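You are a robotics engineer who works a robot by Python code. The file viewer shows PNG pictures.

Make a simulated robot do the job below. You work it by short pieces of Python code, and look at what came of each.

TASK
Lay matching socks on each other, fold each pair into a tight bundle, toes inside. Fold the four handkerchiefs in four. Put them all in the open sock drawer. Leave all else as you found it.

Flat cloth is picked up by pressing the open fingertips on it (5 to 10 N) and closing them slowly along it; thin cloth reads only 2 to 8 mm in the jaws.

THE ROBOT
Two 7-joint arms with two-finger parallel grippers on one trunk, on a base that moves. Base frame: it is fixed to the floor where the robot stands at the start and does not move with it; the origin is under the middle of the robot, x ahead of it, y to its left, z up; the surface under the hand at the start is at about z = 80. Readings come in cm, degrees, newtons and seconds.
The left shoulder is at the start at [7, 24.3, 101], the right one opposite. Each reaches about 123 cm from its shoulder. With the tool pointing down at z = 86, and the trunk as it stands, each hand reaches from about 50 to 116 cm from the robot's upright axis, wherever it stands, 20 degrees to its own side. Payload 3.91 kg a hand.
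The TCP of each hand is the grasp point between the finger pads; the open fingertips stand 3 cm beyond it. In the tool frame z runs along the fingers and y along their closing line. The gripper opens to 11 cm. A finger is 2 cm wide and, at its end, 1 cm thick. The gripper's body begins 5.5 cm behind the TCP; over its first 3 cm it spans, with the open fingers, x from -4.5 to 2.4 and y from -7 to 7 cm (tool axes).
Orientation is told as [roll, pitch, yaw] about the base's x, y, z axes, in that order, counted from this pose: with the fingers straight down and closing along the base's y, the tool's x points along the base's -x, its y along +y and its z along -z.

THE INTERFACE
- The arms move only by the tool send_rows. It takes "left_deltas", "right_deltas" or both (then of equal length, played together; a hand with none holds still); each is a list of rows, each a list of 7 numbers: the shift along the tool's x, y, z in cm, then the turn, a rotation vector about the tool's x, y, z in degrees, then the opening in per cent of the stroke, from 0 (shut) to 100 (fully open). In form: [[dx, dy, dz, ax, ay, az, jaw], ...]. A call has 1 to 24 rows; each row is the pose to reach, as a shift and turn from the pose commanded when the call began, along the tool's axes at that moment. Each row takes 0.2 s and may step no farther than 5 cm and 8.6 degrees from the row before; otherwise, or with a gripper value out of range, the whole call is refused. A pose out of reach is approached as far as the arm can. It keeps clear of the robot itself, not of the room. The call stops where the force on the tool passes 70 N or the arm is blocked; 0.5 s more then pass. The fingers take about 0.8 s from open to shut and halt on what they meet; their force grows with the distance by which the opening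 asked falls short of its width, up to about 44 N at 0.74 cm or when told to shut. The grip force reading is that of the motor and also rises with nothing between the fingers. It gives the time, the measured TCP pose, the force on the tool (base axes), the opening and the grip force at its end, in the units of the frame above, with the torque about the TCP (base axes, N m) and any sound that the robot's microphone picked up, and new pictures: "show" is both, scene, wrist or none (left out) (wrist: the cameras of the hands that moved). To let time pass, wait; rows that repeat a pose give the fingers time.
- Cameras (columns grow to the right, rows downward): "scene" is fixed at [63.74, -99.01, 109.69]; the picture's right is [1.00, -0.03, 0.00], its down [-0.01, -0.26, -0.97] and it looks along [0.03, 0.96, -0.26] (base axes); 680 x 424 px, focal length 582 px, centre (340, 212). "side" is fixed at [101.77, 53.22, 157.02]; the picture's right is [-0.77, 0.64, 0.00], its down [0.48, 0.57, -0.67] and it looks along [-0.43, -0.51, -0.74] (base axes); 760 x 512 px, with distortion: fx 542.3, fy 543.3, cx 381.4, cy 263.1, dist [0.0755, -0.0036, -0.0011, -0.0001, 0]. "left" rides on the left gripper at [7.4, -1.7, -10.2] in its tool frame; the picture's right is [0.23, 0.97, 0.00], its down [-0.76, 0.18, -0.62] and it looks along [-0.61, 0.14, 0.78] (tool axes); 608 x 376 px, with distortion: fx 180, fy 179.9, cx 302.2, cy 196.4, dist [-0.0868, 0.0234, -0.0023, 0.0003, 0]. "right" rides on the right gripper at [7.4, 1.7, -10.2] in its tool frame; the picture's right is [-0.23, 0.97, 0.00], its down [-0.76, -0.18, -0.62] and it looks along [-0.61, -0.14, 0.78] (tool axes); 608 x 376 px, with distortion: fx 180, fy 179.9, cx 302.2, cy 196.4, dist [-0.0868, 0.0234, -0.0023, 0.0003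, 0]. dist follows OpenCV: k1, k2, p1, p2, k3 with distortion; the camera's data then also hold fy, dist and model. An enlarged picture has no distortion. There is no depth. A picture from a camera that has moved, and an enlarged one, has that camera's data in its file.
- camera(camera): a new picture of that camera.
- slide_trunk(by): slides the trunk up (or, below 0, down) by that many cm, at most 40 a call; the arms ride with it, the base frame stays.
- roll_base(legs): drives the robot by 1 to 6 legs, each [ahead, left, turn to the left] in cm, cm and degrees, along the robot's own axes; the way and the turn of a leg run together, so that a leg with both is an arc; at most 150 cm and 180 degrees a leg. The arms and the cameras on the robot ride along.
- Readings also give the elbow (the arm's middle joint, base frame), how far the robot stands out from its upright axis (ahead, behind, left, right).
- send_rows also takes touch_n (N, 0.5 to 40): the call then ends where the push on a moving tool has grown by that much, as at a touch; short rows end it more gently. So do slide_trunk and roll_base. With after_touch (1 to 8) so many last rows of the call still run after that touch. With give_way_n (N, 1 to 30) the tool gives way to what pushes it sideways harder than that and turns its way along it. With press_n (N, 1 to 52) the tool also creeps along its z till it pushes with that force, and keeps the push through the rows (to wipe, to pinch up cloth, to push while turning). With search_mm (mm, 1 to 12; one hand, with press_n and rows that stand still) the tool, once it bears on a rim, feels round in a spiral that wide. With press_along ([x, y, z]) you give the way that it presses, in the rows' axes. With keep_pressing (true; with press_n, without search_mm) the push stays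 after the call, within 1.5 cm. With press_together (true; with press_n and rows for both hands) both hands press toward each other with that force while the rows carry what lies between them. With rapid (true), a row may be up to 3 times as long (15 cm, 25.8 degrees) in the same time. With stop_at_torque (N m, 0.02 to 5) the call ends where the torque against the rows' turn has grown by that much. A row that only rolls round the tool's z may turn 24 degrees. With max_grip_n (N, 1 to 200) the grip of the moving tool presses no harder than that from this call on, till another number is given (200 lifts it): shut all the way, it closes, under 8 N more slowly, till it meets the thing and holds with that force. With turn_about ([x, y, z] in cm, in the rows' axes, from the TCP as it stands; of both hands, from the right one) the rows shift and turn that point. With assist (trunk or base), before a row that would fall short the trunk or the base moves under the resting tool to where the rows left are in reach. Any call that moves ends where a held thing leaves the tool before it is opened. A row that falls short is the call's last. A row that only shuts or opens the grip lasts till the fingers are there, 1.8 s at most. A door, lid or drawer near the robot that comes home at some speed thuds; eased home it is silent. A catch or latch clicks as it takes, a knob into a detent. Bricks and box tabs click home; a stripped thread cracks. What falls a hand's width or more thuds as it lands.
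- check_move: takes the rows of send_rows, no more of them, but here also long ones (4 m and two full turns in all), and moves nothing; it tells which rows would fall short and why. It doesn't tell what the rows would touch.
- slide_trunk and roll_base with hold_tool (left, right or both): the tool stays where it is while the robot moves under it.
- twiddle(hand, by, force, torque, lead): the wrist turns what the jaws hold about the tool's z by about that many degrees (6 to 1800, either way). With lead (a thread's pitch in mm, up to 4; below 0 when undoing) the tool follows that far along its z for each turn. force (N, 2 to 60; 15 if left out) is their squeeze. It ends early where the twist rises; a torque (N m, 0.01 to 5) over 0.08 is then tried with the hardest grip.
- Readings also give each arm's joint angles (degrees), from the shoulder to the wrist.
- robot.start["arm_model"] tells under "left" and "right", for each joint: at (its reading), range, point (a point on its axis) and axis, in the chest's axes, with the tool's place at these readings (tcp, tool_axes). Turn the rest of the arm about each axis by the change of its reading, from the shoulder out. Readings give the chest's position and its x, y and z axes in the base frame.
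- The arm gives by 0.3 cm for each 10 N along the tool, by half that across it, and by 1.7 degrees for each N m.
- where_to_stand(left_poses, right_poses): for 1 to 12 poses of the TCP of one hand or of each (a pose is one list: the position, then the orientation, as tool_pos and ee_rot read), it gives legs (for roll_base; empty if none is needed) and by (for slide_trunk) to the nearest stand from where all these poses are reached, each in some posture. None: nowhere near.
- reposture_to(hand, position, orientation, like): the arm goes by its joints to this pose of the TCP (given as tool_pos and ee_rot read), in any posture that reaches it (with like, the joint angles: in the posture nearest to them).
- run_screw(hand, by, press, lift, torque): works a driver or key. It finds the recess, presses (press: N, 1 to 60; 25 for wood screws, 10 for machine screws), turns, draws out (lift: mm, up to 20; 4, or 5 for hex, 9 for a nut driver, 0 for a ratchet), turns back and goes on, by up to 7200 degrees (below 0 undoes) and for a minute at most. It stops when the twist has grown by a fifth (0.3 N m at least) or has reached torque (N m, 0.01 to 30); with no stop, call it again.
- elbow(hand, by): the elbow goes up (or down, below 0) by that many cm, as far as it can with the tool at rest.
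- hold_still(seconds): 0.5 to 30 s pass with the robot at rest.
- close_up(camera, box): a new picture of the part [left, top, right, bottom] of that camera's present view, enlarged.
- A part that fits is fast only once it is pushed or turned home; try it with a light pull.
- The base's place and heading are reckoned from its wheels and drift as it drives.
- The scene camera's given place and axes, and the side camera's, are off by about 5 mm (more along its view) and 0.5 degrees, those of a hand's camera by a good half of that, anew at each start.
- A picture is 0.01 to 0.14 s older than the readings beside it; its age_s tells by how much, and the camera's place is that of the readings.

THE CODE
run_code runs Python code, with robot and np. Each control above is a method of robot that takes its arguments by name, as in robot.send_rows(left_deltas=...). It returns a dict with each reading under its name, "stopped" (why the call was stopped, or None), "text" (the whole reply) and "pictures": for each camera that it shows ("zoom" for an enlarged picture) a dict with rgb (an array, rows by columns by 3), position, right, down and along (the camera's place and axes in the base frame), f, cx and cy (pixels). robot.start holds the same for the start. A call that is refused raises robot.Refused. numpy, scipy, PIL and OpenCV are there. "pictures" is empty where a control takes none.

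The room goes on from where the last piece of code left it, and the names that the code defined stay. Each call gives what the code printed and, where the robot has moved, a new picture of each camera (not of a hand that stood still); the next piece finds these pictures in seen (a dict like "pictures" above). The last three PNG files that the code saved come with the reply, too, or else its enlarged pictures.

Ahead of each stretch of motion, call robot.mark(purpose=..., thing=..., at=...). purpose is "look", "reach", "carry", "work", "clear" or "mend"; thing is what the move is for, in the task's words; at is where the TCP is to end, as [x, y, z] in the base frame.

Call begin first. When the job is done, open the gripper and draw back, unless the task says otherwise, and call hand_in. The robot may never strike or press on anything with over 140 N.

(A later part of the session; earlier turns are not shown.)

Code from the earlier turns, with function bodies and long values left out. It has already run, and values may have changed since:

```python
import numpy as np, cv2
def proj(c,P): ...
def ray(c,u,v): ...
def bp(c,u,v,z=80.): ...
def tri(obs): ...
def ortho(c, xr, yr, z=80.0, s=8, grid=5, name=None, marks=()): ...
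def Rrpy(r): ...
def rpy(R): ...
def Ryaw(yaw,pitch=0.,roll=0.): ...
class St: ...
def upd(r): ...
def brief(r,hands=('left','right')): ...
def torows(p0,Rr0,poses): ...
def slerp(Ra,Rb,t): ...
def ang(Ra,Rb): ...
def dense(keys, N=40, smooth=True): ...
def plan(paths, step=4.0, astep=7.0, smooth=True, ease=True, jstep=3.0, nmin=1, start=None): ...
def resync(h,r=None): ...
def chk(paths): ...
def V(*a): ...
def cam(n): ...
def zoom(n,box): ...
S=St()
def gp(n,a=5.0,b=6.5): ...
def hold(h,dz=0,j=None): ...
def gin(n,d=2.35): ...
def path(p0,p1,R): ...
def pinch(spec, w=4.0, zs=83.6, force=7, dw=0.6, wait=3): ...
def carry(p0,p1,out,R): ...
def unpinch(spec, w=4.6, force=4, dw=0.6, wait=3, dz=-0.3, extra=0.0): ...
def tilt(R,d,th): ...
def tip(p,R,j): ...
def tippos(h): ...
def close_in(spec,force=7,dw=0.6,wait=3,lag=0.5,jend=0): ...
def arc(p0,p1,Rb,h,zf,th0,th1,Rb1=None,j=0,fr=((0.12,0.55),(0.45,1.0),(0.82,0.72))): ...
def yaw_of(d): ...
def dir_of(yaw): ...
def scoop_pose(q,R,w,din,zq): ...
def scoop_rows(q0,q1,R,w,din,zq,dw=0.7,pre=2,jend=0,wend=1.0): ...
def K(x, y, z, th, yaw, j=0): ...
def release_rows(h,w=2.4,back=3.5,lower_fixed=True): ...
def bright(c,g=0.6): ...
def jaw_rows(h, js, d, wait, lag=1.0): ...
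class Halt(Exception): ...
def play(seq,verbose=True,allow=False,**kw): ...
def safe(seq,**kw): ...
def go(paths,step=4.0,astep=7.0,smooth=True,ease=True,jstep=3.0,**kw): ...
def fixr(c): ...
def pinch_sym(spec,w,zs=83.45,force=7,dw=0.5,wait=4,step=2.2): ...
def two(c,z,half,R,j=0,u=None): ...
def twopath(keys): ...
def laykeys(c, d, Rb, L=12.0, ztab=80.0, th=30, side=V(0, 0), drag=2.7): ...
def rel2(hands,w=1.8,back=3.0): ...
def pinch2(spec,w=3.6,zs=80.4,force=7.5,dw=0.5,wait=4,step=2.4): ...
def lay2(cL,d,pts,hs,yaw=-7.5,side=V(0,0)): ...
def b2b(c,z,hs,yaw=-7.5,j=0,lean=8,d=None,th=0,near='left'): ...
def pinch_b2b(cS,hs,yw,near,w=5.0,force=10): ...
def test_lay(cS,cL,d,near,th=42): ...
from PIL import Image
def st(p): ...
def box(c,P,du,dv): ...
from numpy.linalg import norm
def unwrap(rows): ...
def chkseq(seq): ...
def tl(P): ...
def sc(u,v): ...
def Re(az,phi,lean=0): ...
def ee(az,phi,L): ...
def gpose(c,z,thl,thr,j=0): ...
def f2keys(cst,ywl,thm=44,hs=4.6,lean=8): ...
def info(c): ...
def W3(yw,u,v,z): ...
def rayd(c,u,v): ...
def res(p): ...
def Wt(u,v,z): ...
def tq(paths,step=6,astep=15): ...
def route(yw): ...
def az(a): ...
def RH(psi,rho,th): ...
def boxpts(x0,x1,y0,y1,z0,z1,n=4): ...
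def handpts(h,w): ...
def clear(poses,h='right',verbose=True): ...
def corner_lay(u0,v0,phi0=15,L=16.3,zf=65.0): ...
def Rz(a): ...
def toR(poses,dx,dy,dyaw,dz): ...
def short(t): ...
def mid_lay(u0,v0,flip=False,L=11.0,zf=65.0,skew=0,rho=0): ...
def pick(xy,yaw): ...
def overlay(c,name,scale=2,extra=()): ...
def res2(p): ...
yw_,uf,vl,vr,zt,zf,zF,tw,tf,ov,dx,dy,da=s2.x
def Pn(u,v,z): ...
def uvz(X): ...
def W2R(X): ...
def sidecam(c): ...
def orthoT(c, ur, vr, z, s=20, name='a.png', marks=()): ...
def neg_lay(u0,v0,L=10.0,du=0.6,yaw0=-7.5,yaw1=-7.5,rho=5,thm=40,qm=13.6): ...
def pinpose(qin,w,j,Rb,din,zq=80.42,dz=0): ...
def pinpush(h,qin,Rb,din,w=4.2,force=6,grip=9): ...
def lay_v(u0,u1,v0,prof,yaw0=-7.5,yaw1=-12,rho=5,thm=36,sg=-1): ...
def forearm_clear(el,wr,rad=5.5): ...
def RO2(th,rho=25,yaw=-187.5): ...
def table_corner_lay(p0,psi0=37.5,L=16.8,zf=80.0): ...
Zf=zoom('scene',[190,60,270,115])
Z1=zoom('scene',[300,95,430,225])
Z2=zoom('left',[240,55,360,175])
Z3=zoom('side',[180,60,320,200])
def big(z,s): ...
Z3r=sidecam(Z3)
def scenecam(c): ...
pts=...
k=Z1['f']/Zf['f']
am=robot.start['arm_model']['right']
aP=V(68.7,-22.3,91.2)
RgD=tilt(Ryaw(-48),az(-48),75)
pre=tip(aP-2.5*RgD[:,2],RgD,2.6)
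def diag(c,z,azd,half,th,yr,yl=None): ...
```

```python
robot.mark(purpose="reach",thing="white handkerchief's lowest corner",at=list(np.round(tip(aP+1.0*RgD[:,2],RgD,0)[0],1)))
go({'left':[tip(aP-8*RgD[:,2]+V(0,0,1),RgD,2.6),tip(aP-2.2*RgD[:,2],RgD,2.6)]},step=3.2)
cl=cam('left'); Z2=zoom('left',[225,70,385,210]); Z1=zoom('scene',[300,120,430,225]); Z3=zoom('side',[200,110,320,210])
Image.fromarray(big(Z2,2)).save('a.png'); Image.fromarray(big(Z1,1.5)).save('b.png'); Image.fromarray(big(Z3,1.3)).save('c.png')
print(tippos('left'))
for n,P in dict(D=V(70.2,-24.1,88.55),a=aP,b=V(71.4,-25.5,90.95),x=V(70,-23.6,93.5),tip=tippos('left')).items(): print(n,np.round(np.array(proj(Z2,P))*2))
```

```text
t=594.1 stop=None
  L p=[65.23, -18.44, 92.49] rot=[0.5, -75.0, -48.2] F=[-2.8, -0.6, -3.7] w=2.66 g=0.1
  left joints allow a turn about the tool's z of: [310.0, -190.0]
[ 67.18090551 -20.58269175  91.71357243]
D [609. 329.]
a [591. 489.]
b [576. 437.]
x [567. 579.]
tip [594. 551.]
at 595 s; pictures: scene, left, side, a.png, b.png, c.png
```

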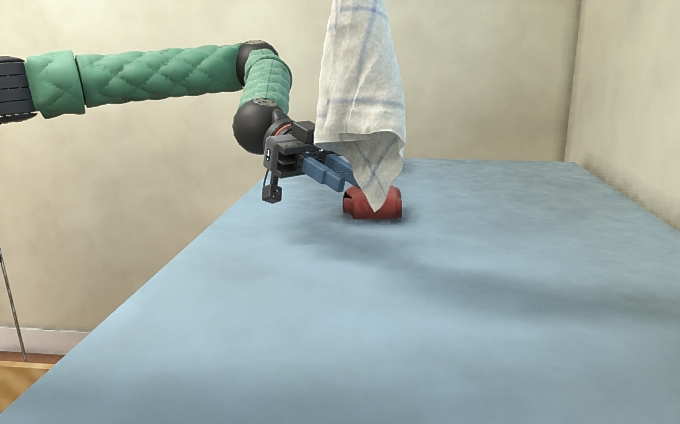

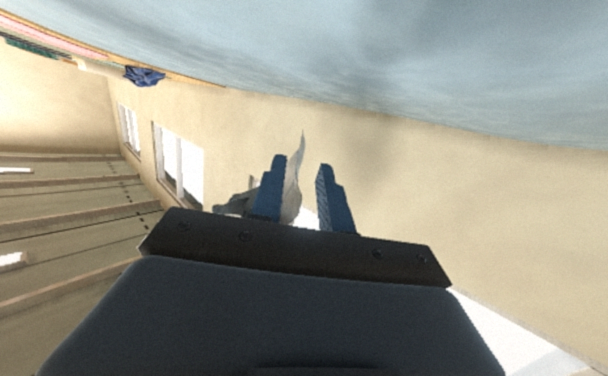

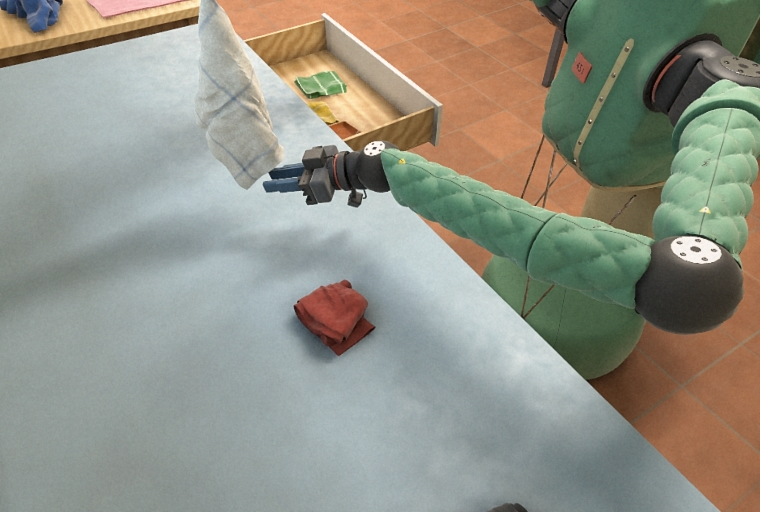

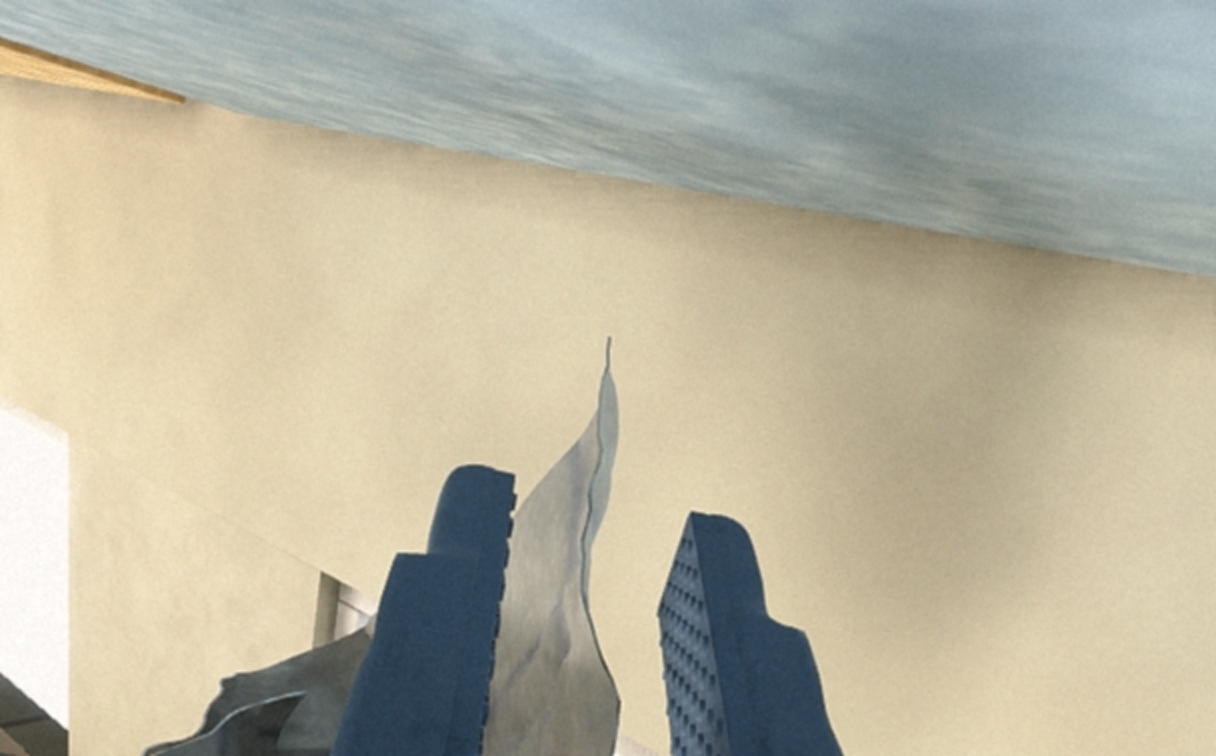

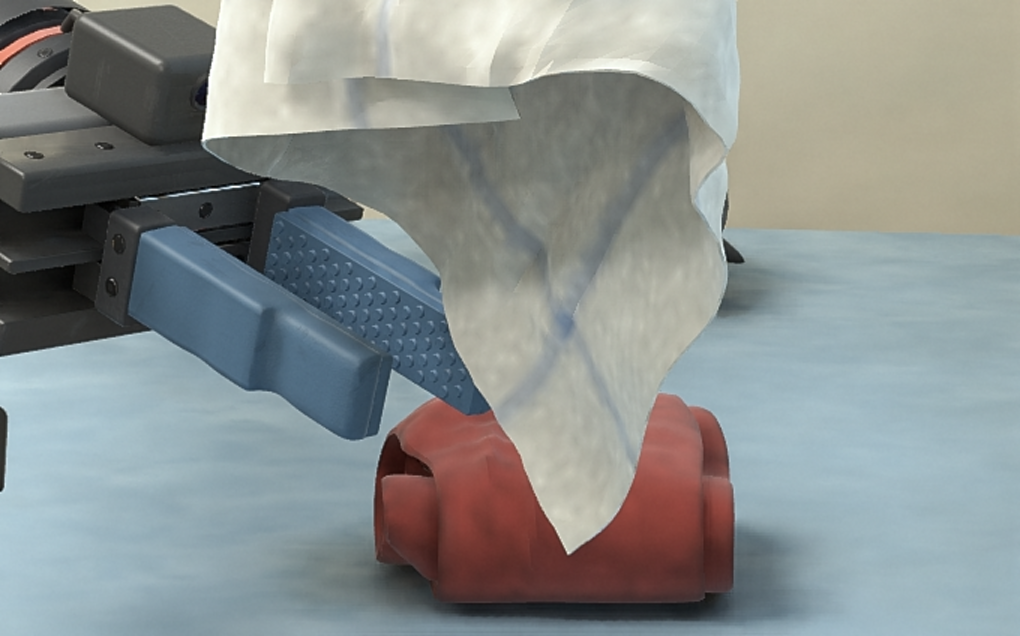

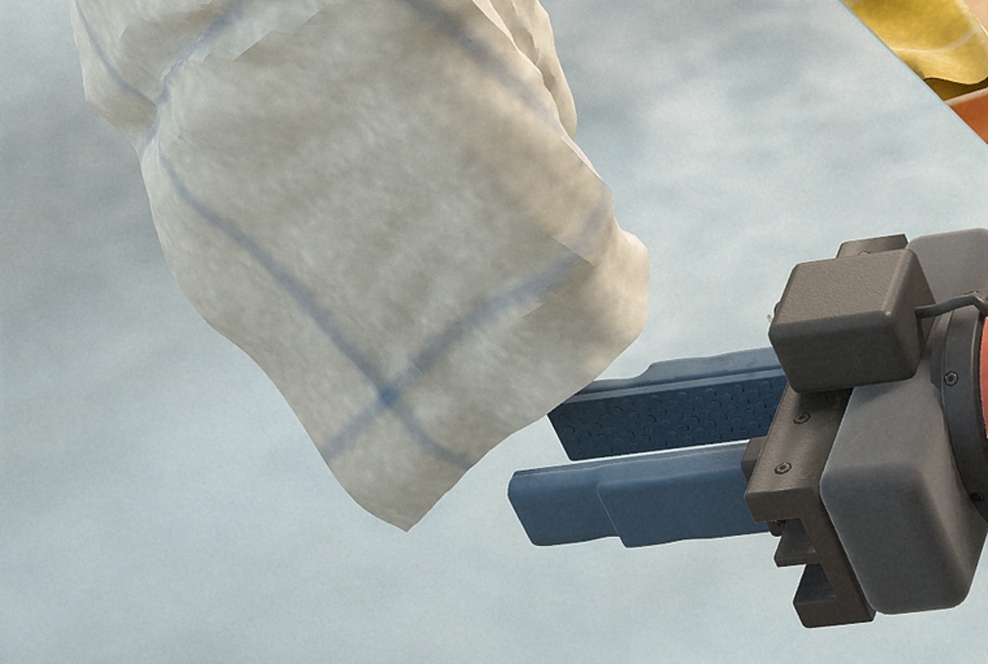

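```python
g=tip(aP+0.9*RgD[:,2]+V(0,0,0.15),RgD,2.2)
go({'left':[g]},step=1.8,verbose=False)
play({'left':[(g[0],RgD,0)]*3})
Z2=zoom('left',[225,70,385,210]); Z1=zoom('scene',[300,120,430,225]); Z3=zoom('side',[200,110,320,210])
Image.fromarray(big(Z1,1.5)).save('b.png'); Image.fromarray(big(Z3,1.3)).save('c.png')
```

```text
t=597.6 stop=None
  L p=[67.31, -20.75, 91.91] rot=[-0.2, -75.0, -47.9] F=[-2.8, -0.5, -3.6] w=0.18 g=43.9
  left joints allow a turn about the tool's z of: [310.0, -190.0]
at 598 s; pictures: scene, left, side, b.png, c.png
```

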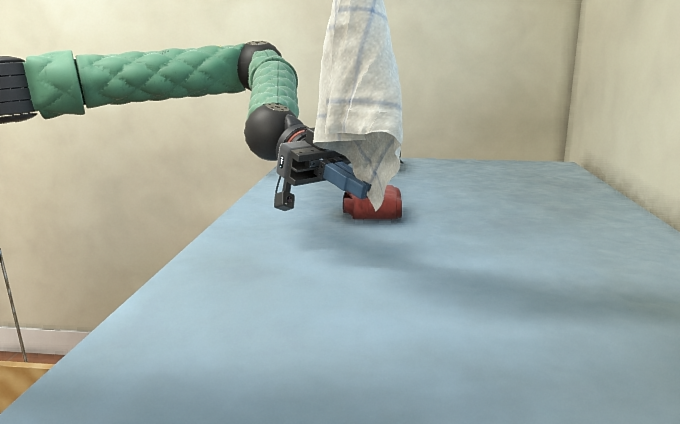

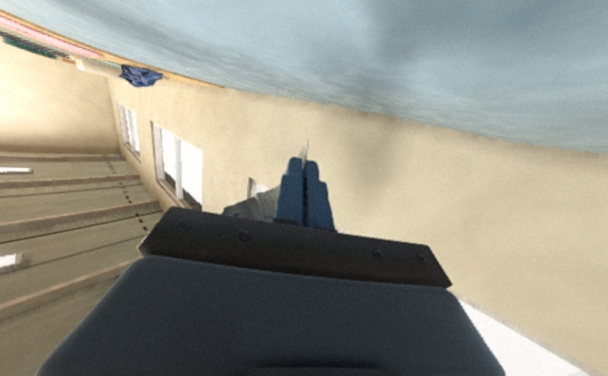

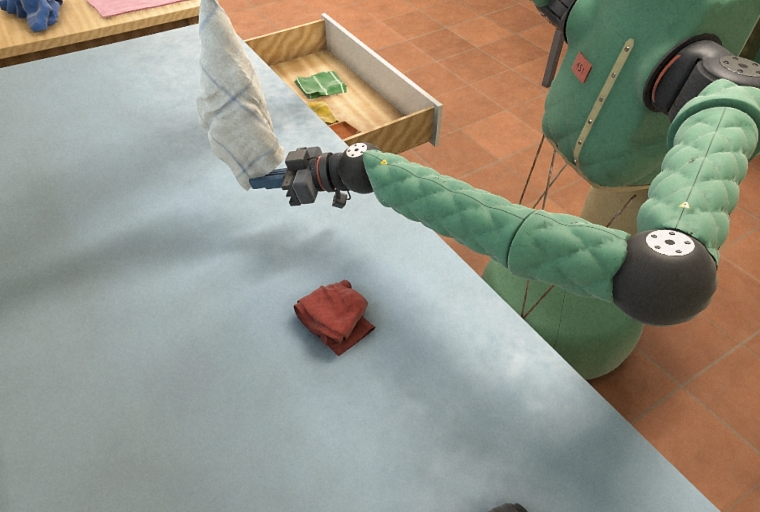

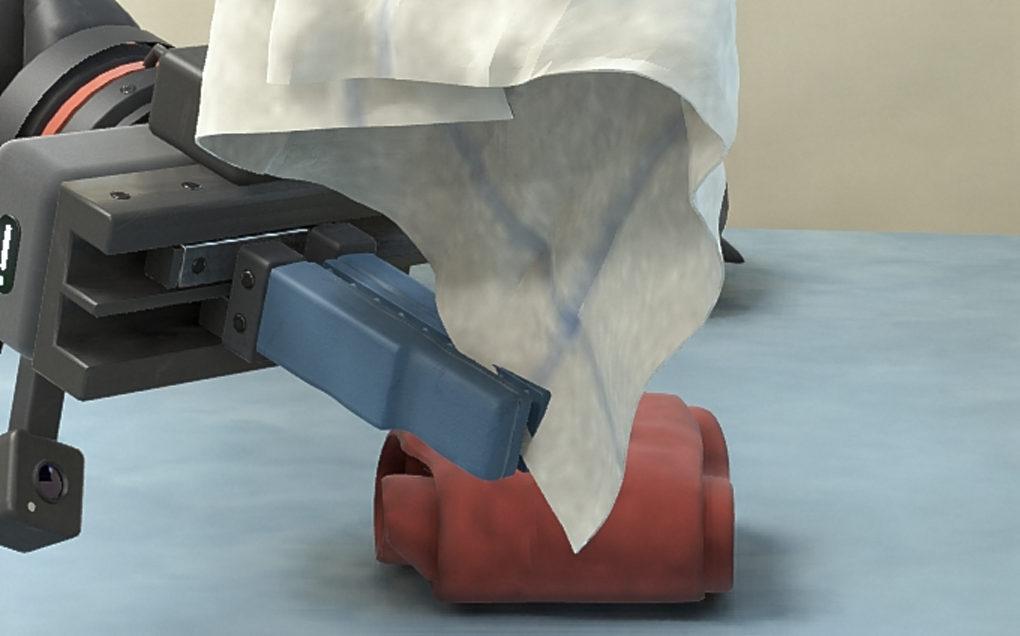

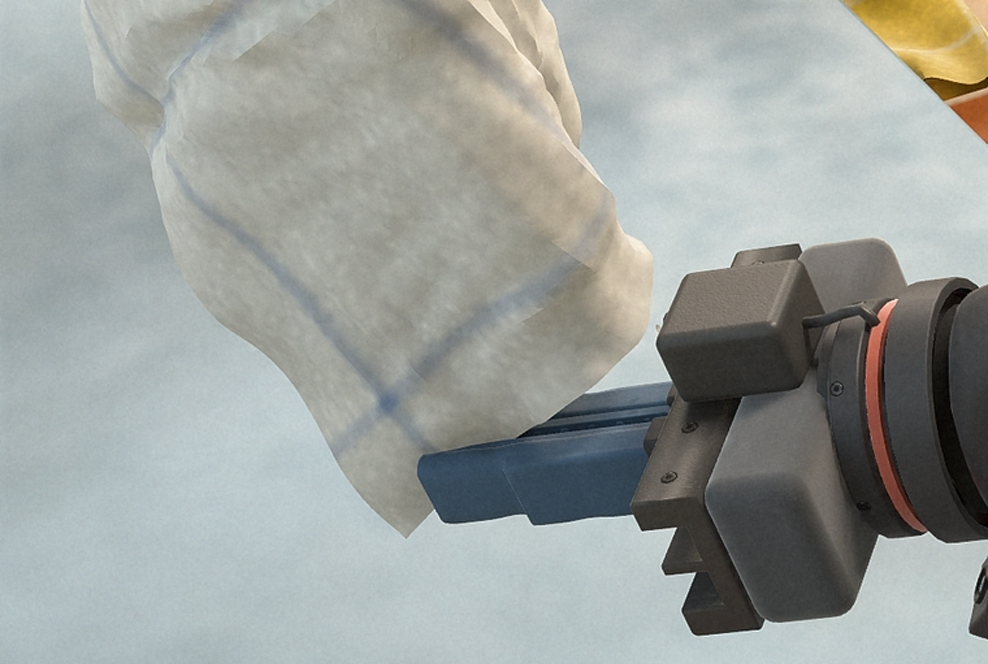

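```python
Cc=V(61.5,-29); azd=110; d=az(azd-90)
c0=(tippos('left')+tippos('right'))/2; c1=V(*(Cc+14*d),106.0); L0=norm(tippos('left')-tippos('right')); print(L0)
ks=[]
for f,phi,a_ in [(0.3,28,100),(0.65,58,112),(1,90,azd)]:
    c=c0+(c1-c0)*f; e=ee(a_,phi,31.6/2)
    yl=-48+(azd-180+48)*f; RL=tilt(Ryaw(yl),az(yl),75*(1-phi/90)) if phi<90 else Ryaw(yl)
    RR=Ryaw(-205-35*f)
    RL=tilt(RL,d,8*f); RR=tilt(RR,d,8*f)
    ks.append((tip(c+e,RL,0),tip(c-e,RR,0))); print(np.round(c+e,1),np.round(c-e,1))
robot.mark(purpose="mend",thing="white handkerchief: stretch it by two corners",at=list(np.round(ks[-1][0][0],1)))
go(twopath(ks),step=2.6,astep=7)
print(S.q)
```

```text
32.13669018889726
[ 68.4 -17.5  92.7] [ 71.  -32.1 120.6]
[ 67.2 -12.1  98. ] [ 77.2 -36.9 114.7]
[ 69.3  -9.4 106. ] [ 80.1 -39.1 106. ]
t=600.9 stop=None
  L p=[68.84, -9.35, 108.98] rot=[8.0, 0.0, -69.8] F=[-0.1, -1.0, -0.2] w=0.18 g=43.7
  R p=[79.57, -39.25, 108.78] rot=[-8.1, 1.1, 120.2] F=[0.7, 0.9, 0.1] w=0.22 g=5.1
  left joints allow a turn about the tool's z of: [170.0, -190.0] | right joints allow a turn about the tool's z of: [110.0, -230.0]
{'left': [130.8, 28.4, -123.6, 84.0, 117.7, -82.9, -6.5], 'right': [114.0, 4.7, -121.7, 32.0, -50.6, 87.7, 63.0]}
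at 601 s; pictures: scene, right, left, side
```

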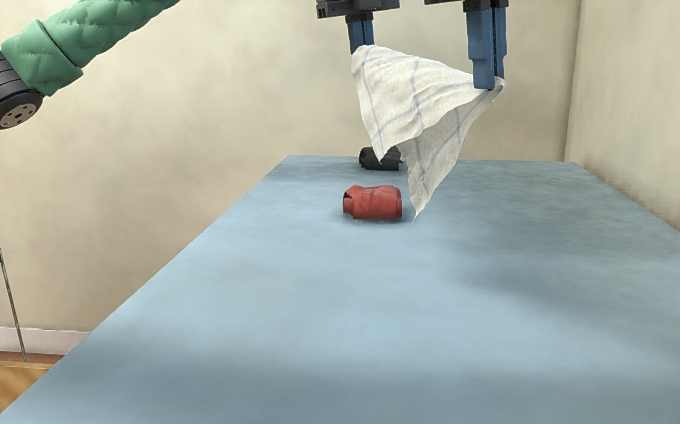

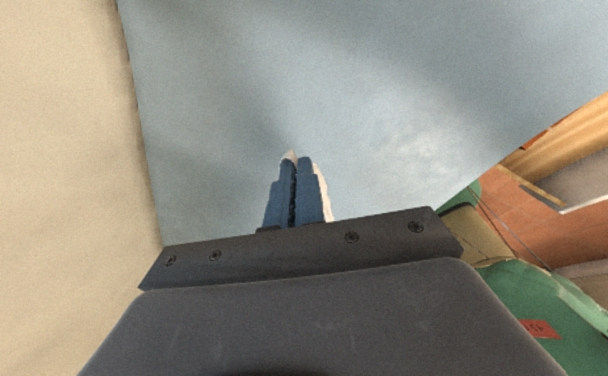

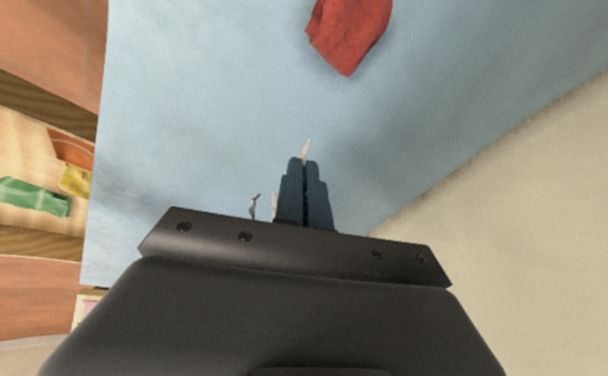

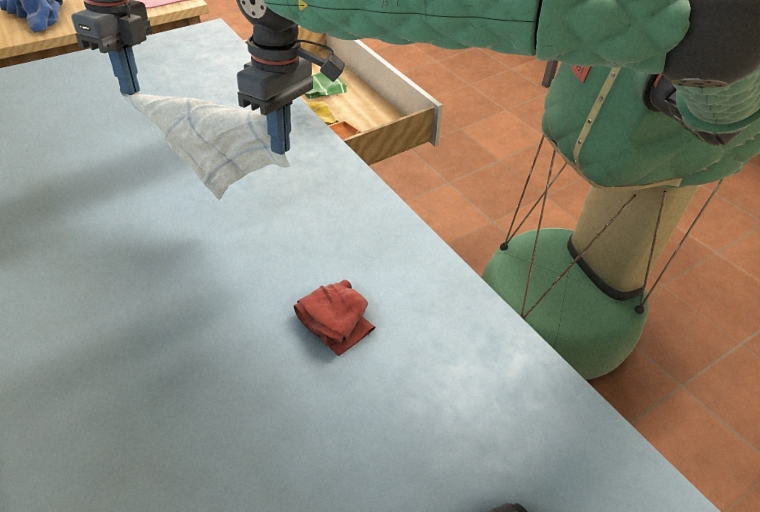

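```python
Z1=zoom('scene',[320,20,540,235]); Z3=zoom('side',[100,70,310,215])
Image.fromarray(big(Z1,2)).save('a.png'); Image.fromarray(big(Z3,1.6)).save('b.png')
Z2=zoom('left',[225,120,345,240]); Image.fromarray(big(Z2,1.5)).save('c.png')
```

```text
at 602 s; pictures: a.png, b.png, c.png
```

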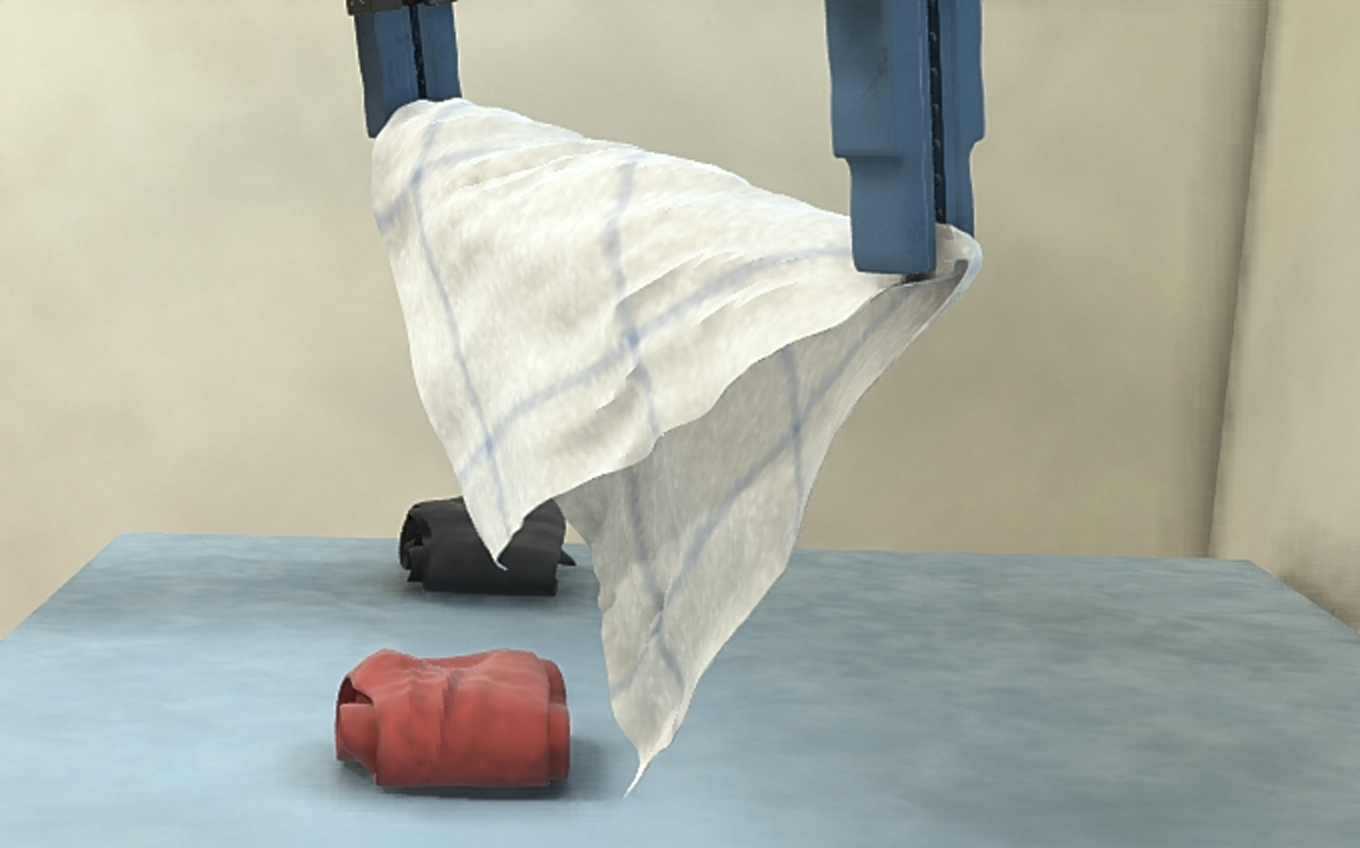

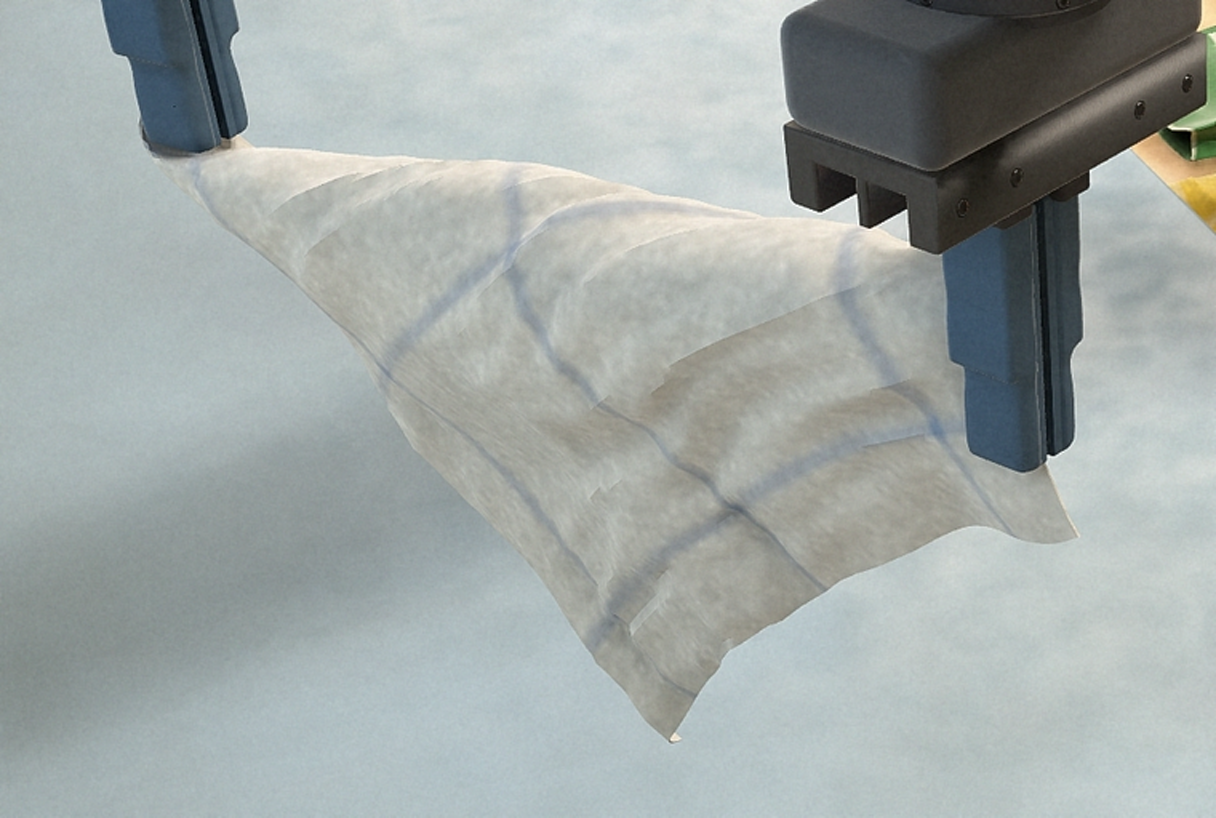

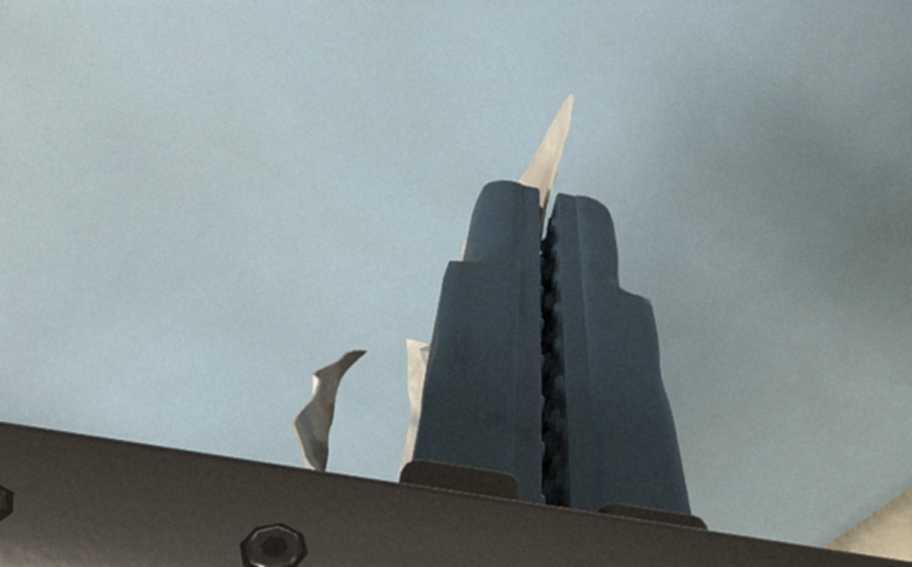

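```python
k=Z1['f']/Zf['f']; Z3r=sidecam(Z3)
A_=tri([(Z1,503/2-12*k,568/2+55*k),(Z2,366/1.5,351/1.5)]); B_=tri([(Z1,626/2-12*k,797/2+55*k),(Z2,407/1.5,339/1.5),(Z3r,675/1.6,742/1.6)])
print(A_,B_)
cm=(tippos('left')+tippos('right'))/2
for P in (A_[0],B_[0]): q=P-cm; print('along',q[:2]@az(azd),'d',q[:2]@d,'z',q[2])
def dkeys(Cc,prof,half=15.8,yr=-240):
    return [diag(Cc+s*d,z,azd,half,th,yr) for s,z,th in prof]
for C2 in (V(61.5,-29),V(60.5,-28.5)):
  prof=[(19,102.5,16),(20,99.3,20),(17,97,20),(12.5,93.3,22),(8,89.5,26),(3.5,85.3,31),(0,82.3,35)]
  print(tq(twopath(dkeys(C2,prof)),3,8))
```

```text
(array([ 71.63750564, -21.75071363,  94.4273283 ]), [array([-0.1,  0. ]), array([0.1, 0. ])]) (array([ 75.42330493, -25.44750017,  87.31811168]), [array([-2. ,  0.1]), array([ 0.6, -0.8]), array([-2.8, -0.5])])
along 3.2635828020831545 d -1.9625666408012428 z -11.482507782938129
along -1.5050798498503337 d 0.33054554964674726 z -18.591724404596533
(True, '')
(True, '')
at 602 s; pictures: scene, side
```

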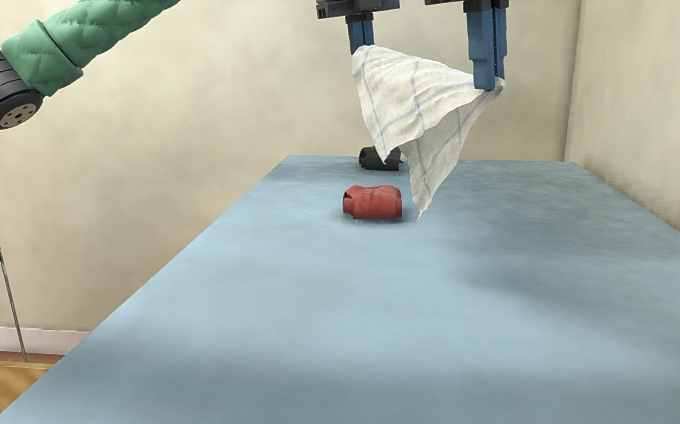

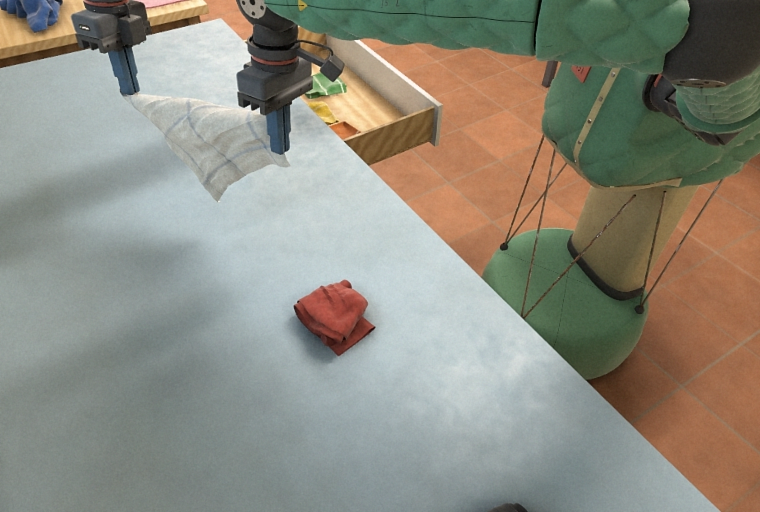

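```python
for C2 in (V(64.5,-28),V(63.5,-28.3),V(62.5,-28.6)):
  prof=[(18.5,102.5,18),(20,99.3,23),(17,97.3,23),(12.5,93.6,24),(8,89.6,27),(3.5,85.4,31),(0.3,82.4,35),(0,81.3,35)]
  ok,t=tq(twopath(dkeys(C2,prof)),2.5,8); print(C2,ok,t)
  if ok: break
Cc=C2; ks=dkeys(Cc,prof)
robot.mark(purpose="mend",thing="white handkerchief: lay it flat",at=list(np.round(ks[-1][0][0],1)))
go(twopath(ks),step=2.2,astep=6)
Z1=zoom('scene',[230,170,540,330]); Z3=zoom('side',[100,90,360,290])
Image.fromarray(big(Z1,2)).save('a.png'); Image.fromarray(big(Z3,1.6)).save('b.png')
```

```text
[ 64.5 -28. ] False CHECK: right hand would fall short: row 2, 3, 4, 5 (row 2: the arm is stretched; short by 0.5 cm and 0.0 degrees; another posture of the arm reaches the last pose; with assist the robot looks for a place from which the rows are in
[ 63.5 -28.3] False CHECK: right hand would fall short: row 3 (row 3: the arm is stretched; short by 1.1 cm and 2.0 degrees; another posture of the arm reaches the last pose; with assist the robot looks for a place from which the rows are in reach) 
[ 62.5 -28.6] True 
t=607.2 stop=None
  L p=[55.45, -14.27, 83.81] rot=[34.8, 0.1, -69.9] F=[0.1, -1.4, -1.3] w=0.18 g=43.6
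  R p=[66.29, -44.13, 83.47] rot=[-34.7, 5.3, 118.2] F=[0.7, 1.7, 0.6] w=0.22 g=4.8
  left joints allow a turn about the tool's z of: [210.0, -140.0] | right joints allow a turn about the tool's z of: [100.0, -260.0]
at 607 s; pictures: scene, right, left, side, a.png, b.png
```

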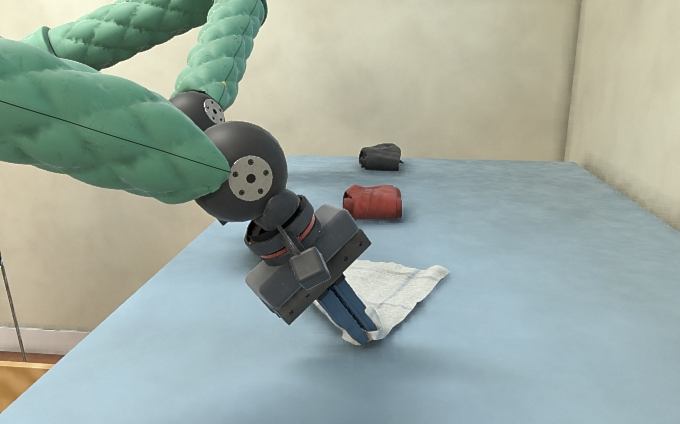

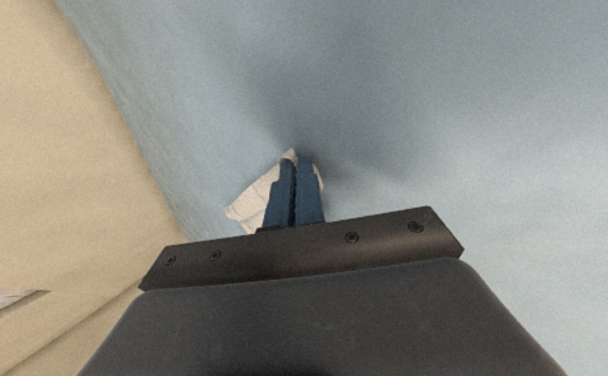

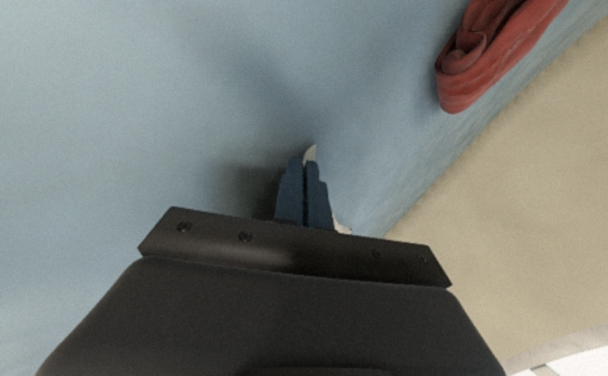

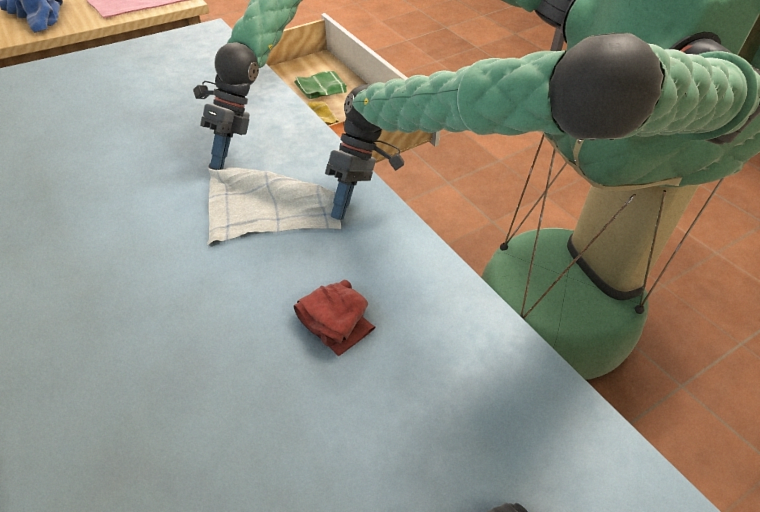

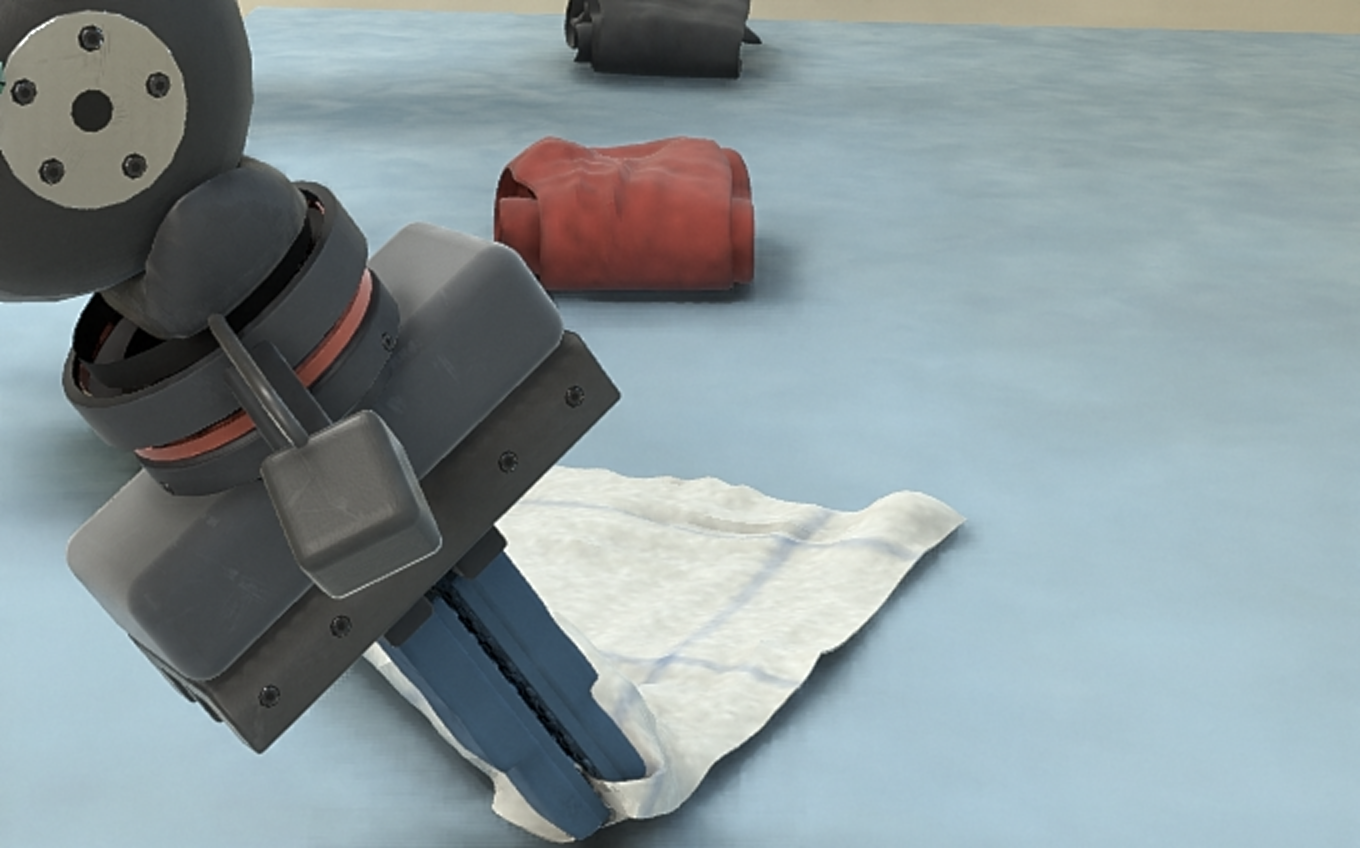

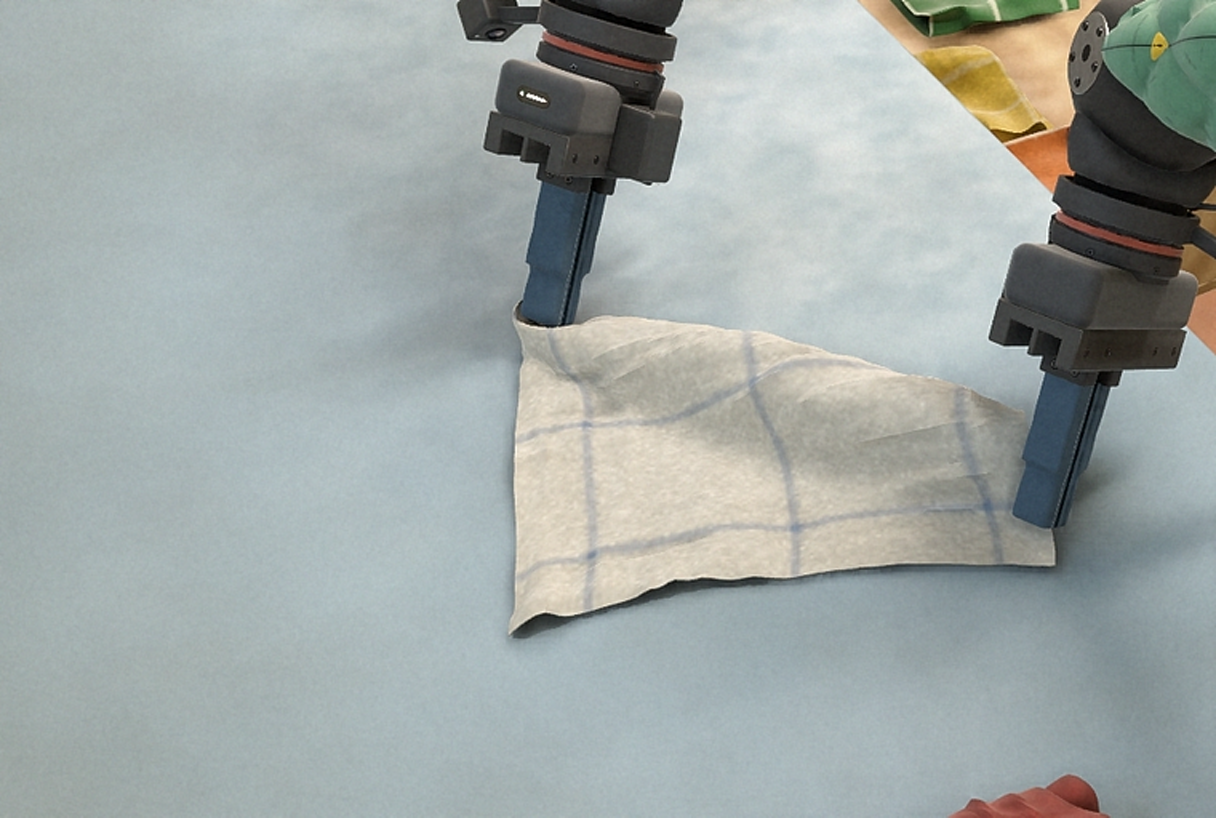

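```python
Z3r=sidecam(Z3); Bp=bp(Z3r,510/1.6,636/1.6,80.3); print(Bp)
op,kb=rel2(('left','right'),w=1.8,back=3.5)
robot.mark(purpose="clear",thing="white handkerchief",at=list(np.round(kb['right'][0],1)))
play(op,verbose=False)
RB=Ryaw(-250)
kr=[kb['right'],tip(V(68,-40,90),tilt(Ryaw(-244),d,20),3.0),tip(V(Bp[0]-1.5,Bp[1]-0.5,86.5),RB,3.7)]
kl=[kb['left'],tip(V(54,-11,90),tilt(Ryaw(-55),d,20),2.5),tip(V(56,-3,95),Ryaw(-30),3.5)]
robot.mark(purpose="reach",thing="white handkerchief's top corner",at=list(np.round(kr[-1][0],1)))
go({'left':kl,'right':kr},step=3.2)
cr=fixr(cam('right')); Z4=fixr(zoom('right',box(cr,V(*Bp[:2],80.3),90,60)))
ortho(Z4,(Bp[0]-10,Bp[0]+5),(Bp[1]-8,Bp[1]+8),z=80.3,s=45,grid=1,name='a.png')
Image.fromarray(big(Z4,1.6)).save('b.png')
Z3=zoom('side',[150,120,390,290]); Image.fromarray(big(Z3,1.6)).save('c.png')
```

```text
[ 80.45490931 -23.44872795  80.3       ]
t=611.7 stop=None
  L p=[55.98, -2.91, 97.97] rot=[-0.2, 0.1, -30.1] F=[-0.3, -0.6, 0.0] w=3.48 g=0.0
  R p=[78.98, -23.87, 89.35] rot=[-0.2, -0.2, 110.0] F=[0.4, 0.1, -0.3] w=3.61 g=0.0
  left joints allow a turn about the tool's z of: [220.0, -140.0] | right joints allow a turn about the tool's z of: [90.0, -260.0]
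at 612 s; pictures: scene, right, left, side, a.png, b.png, c.png
```

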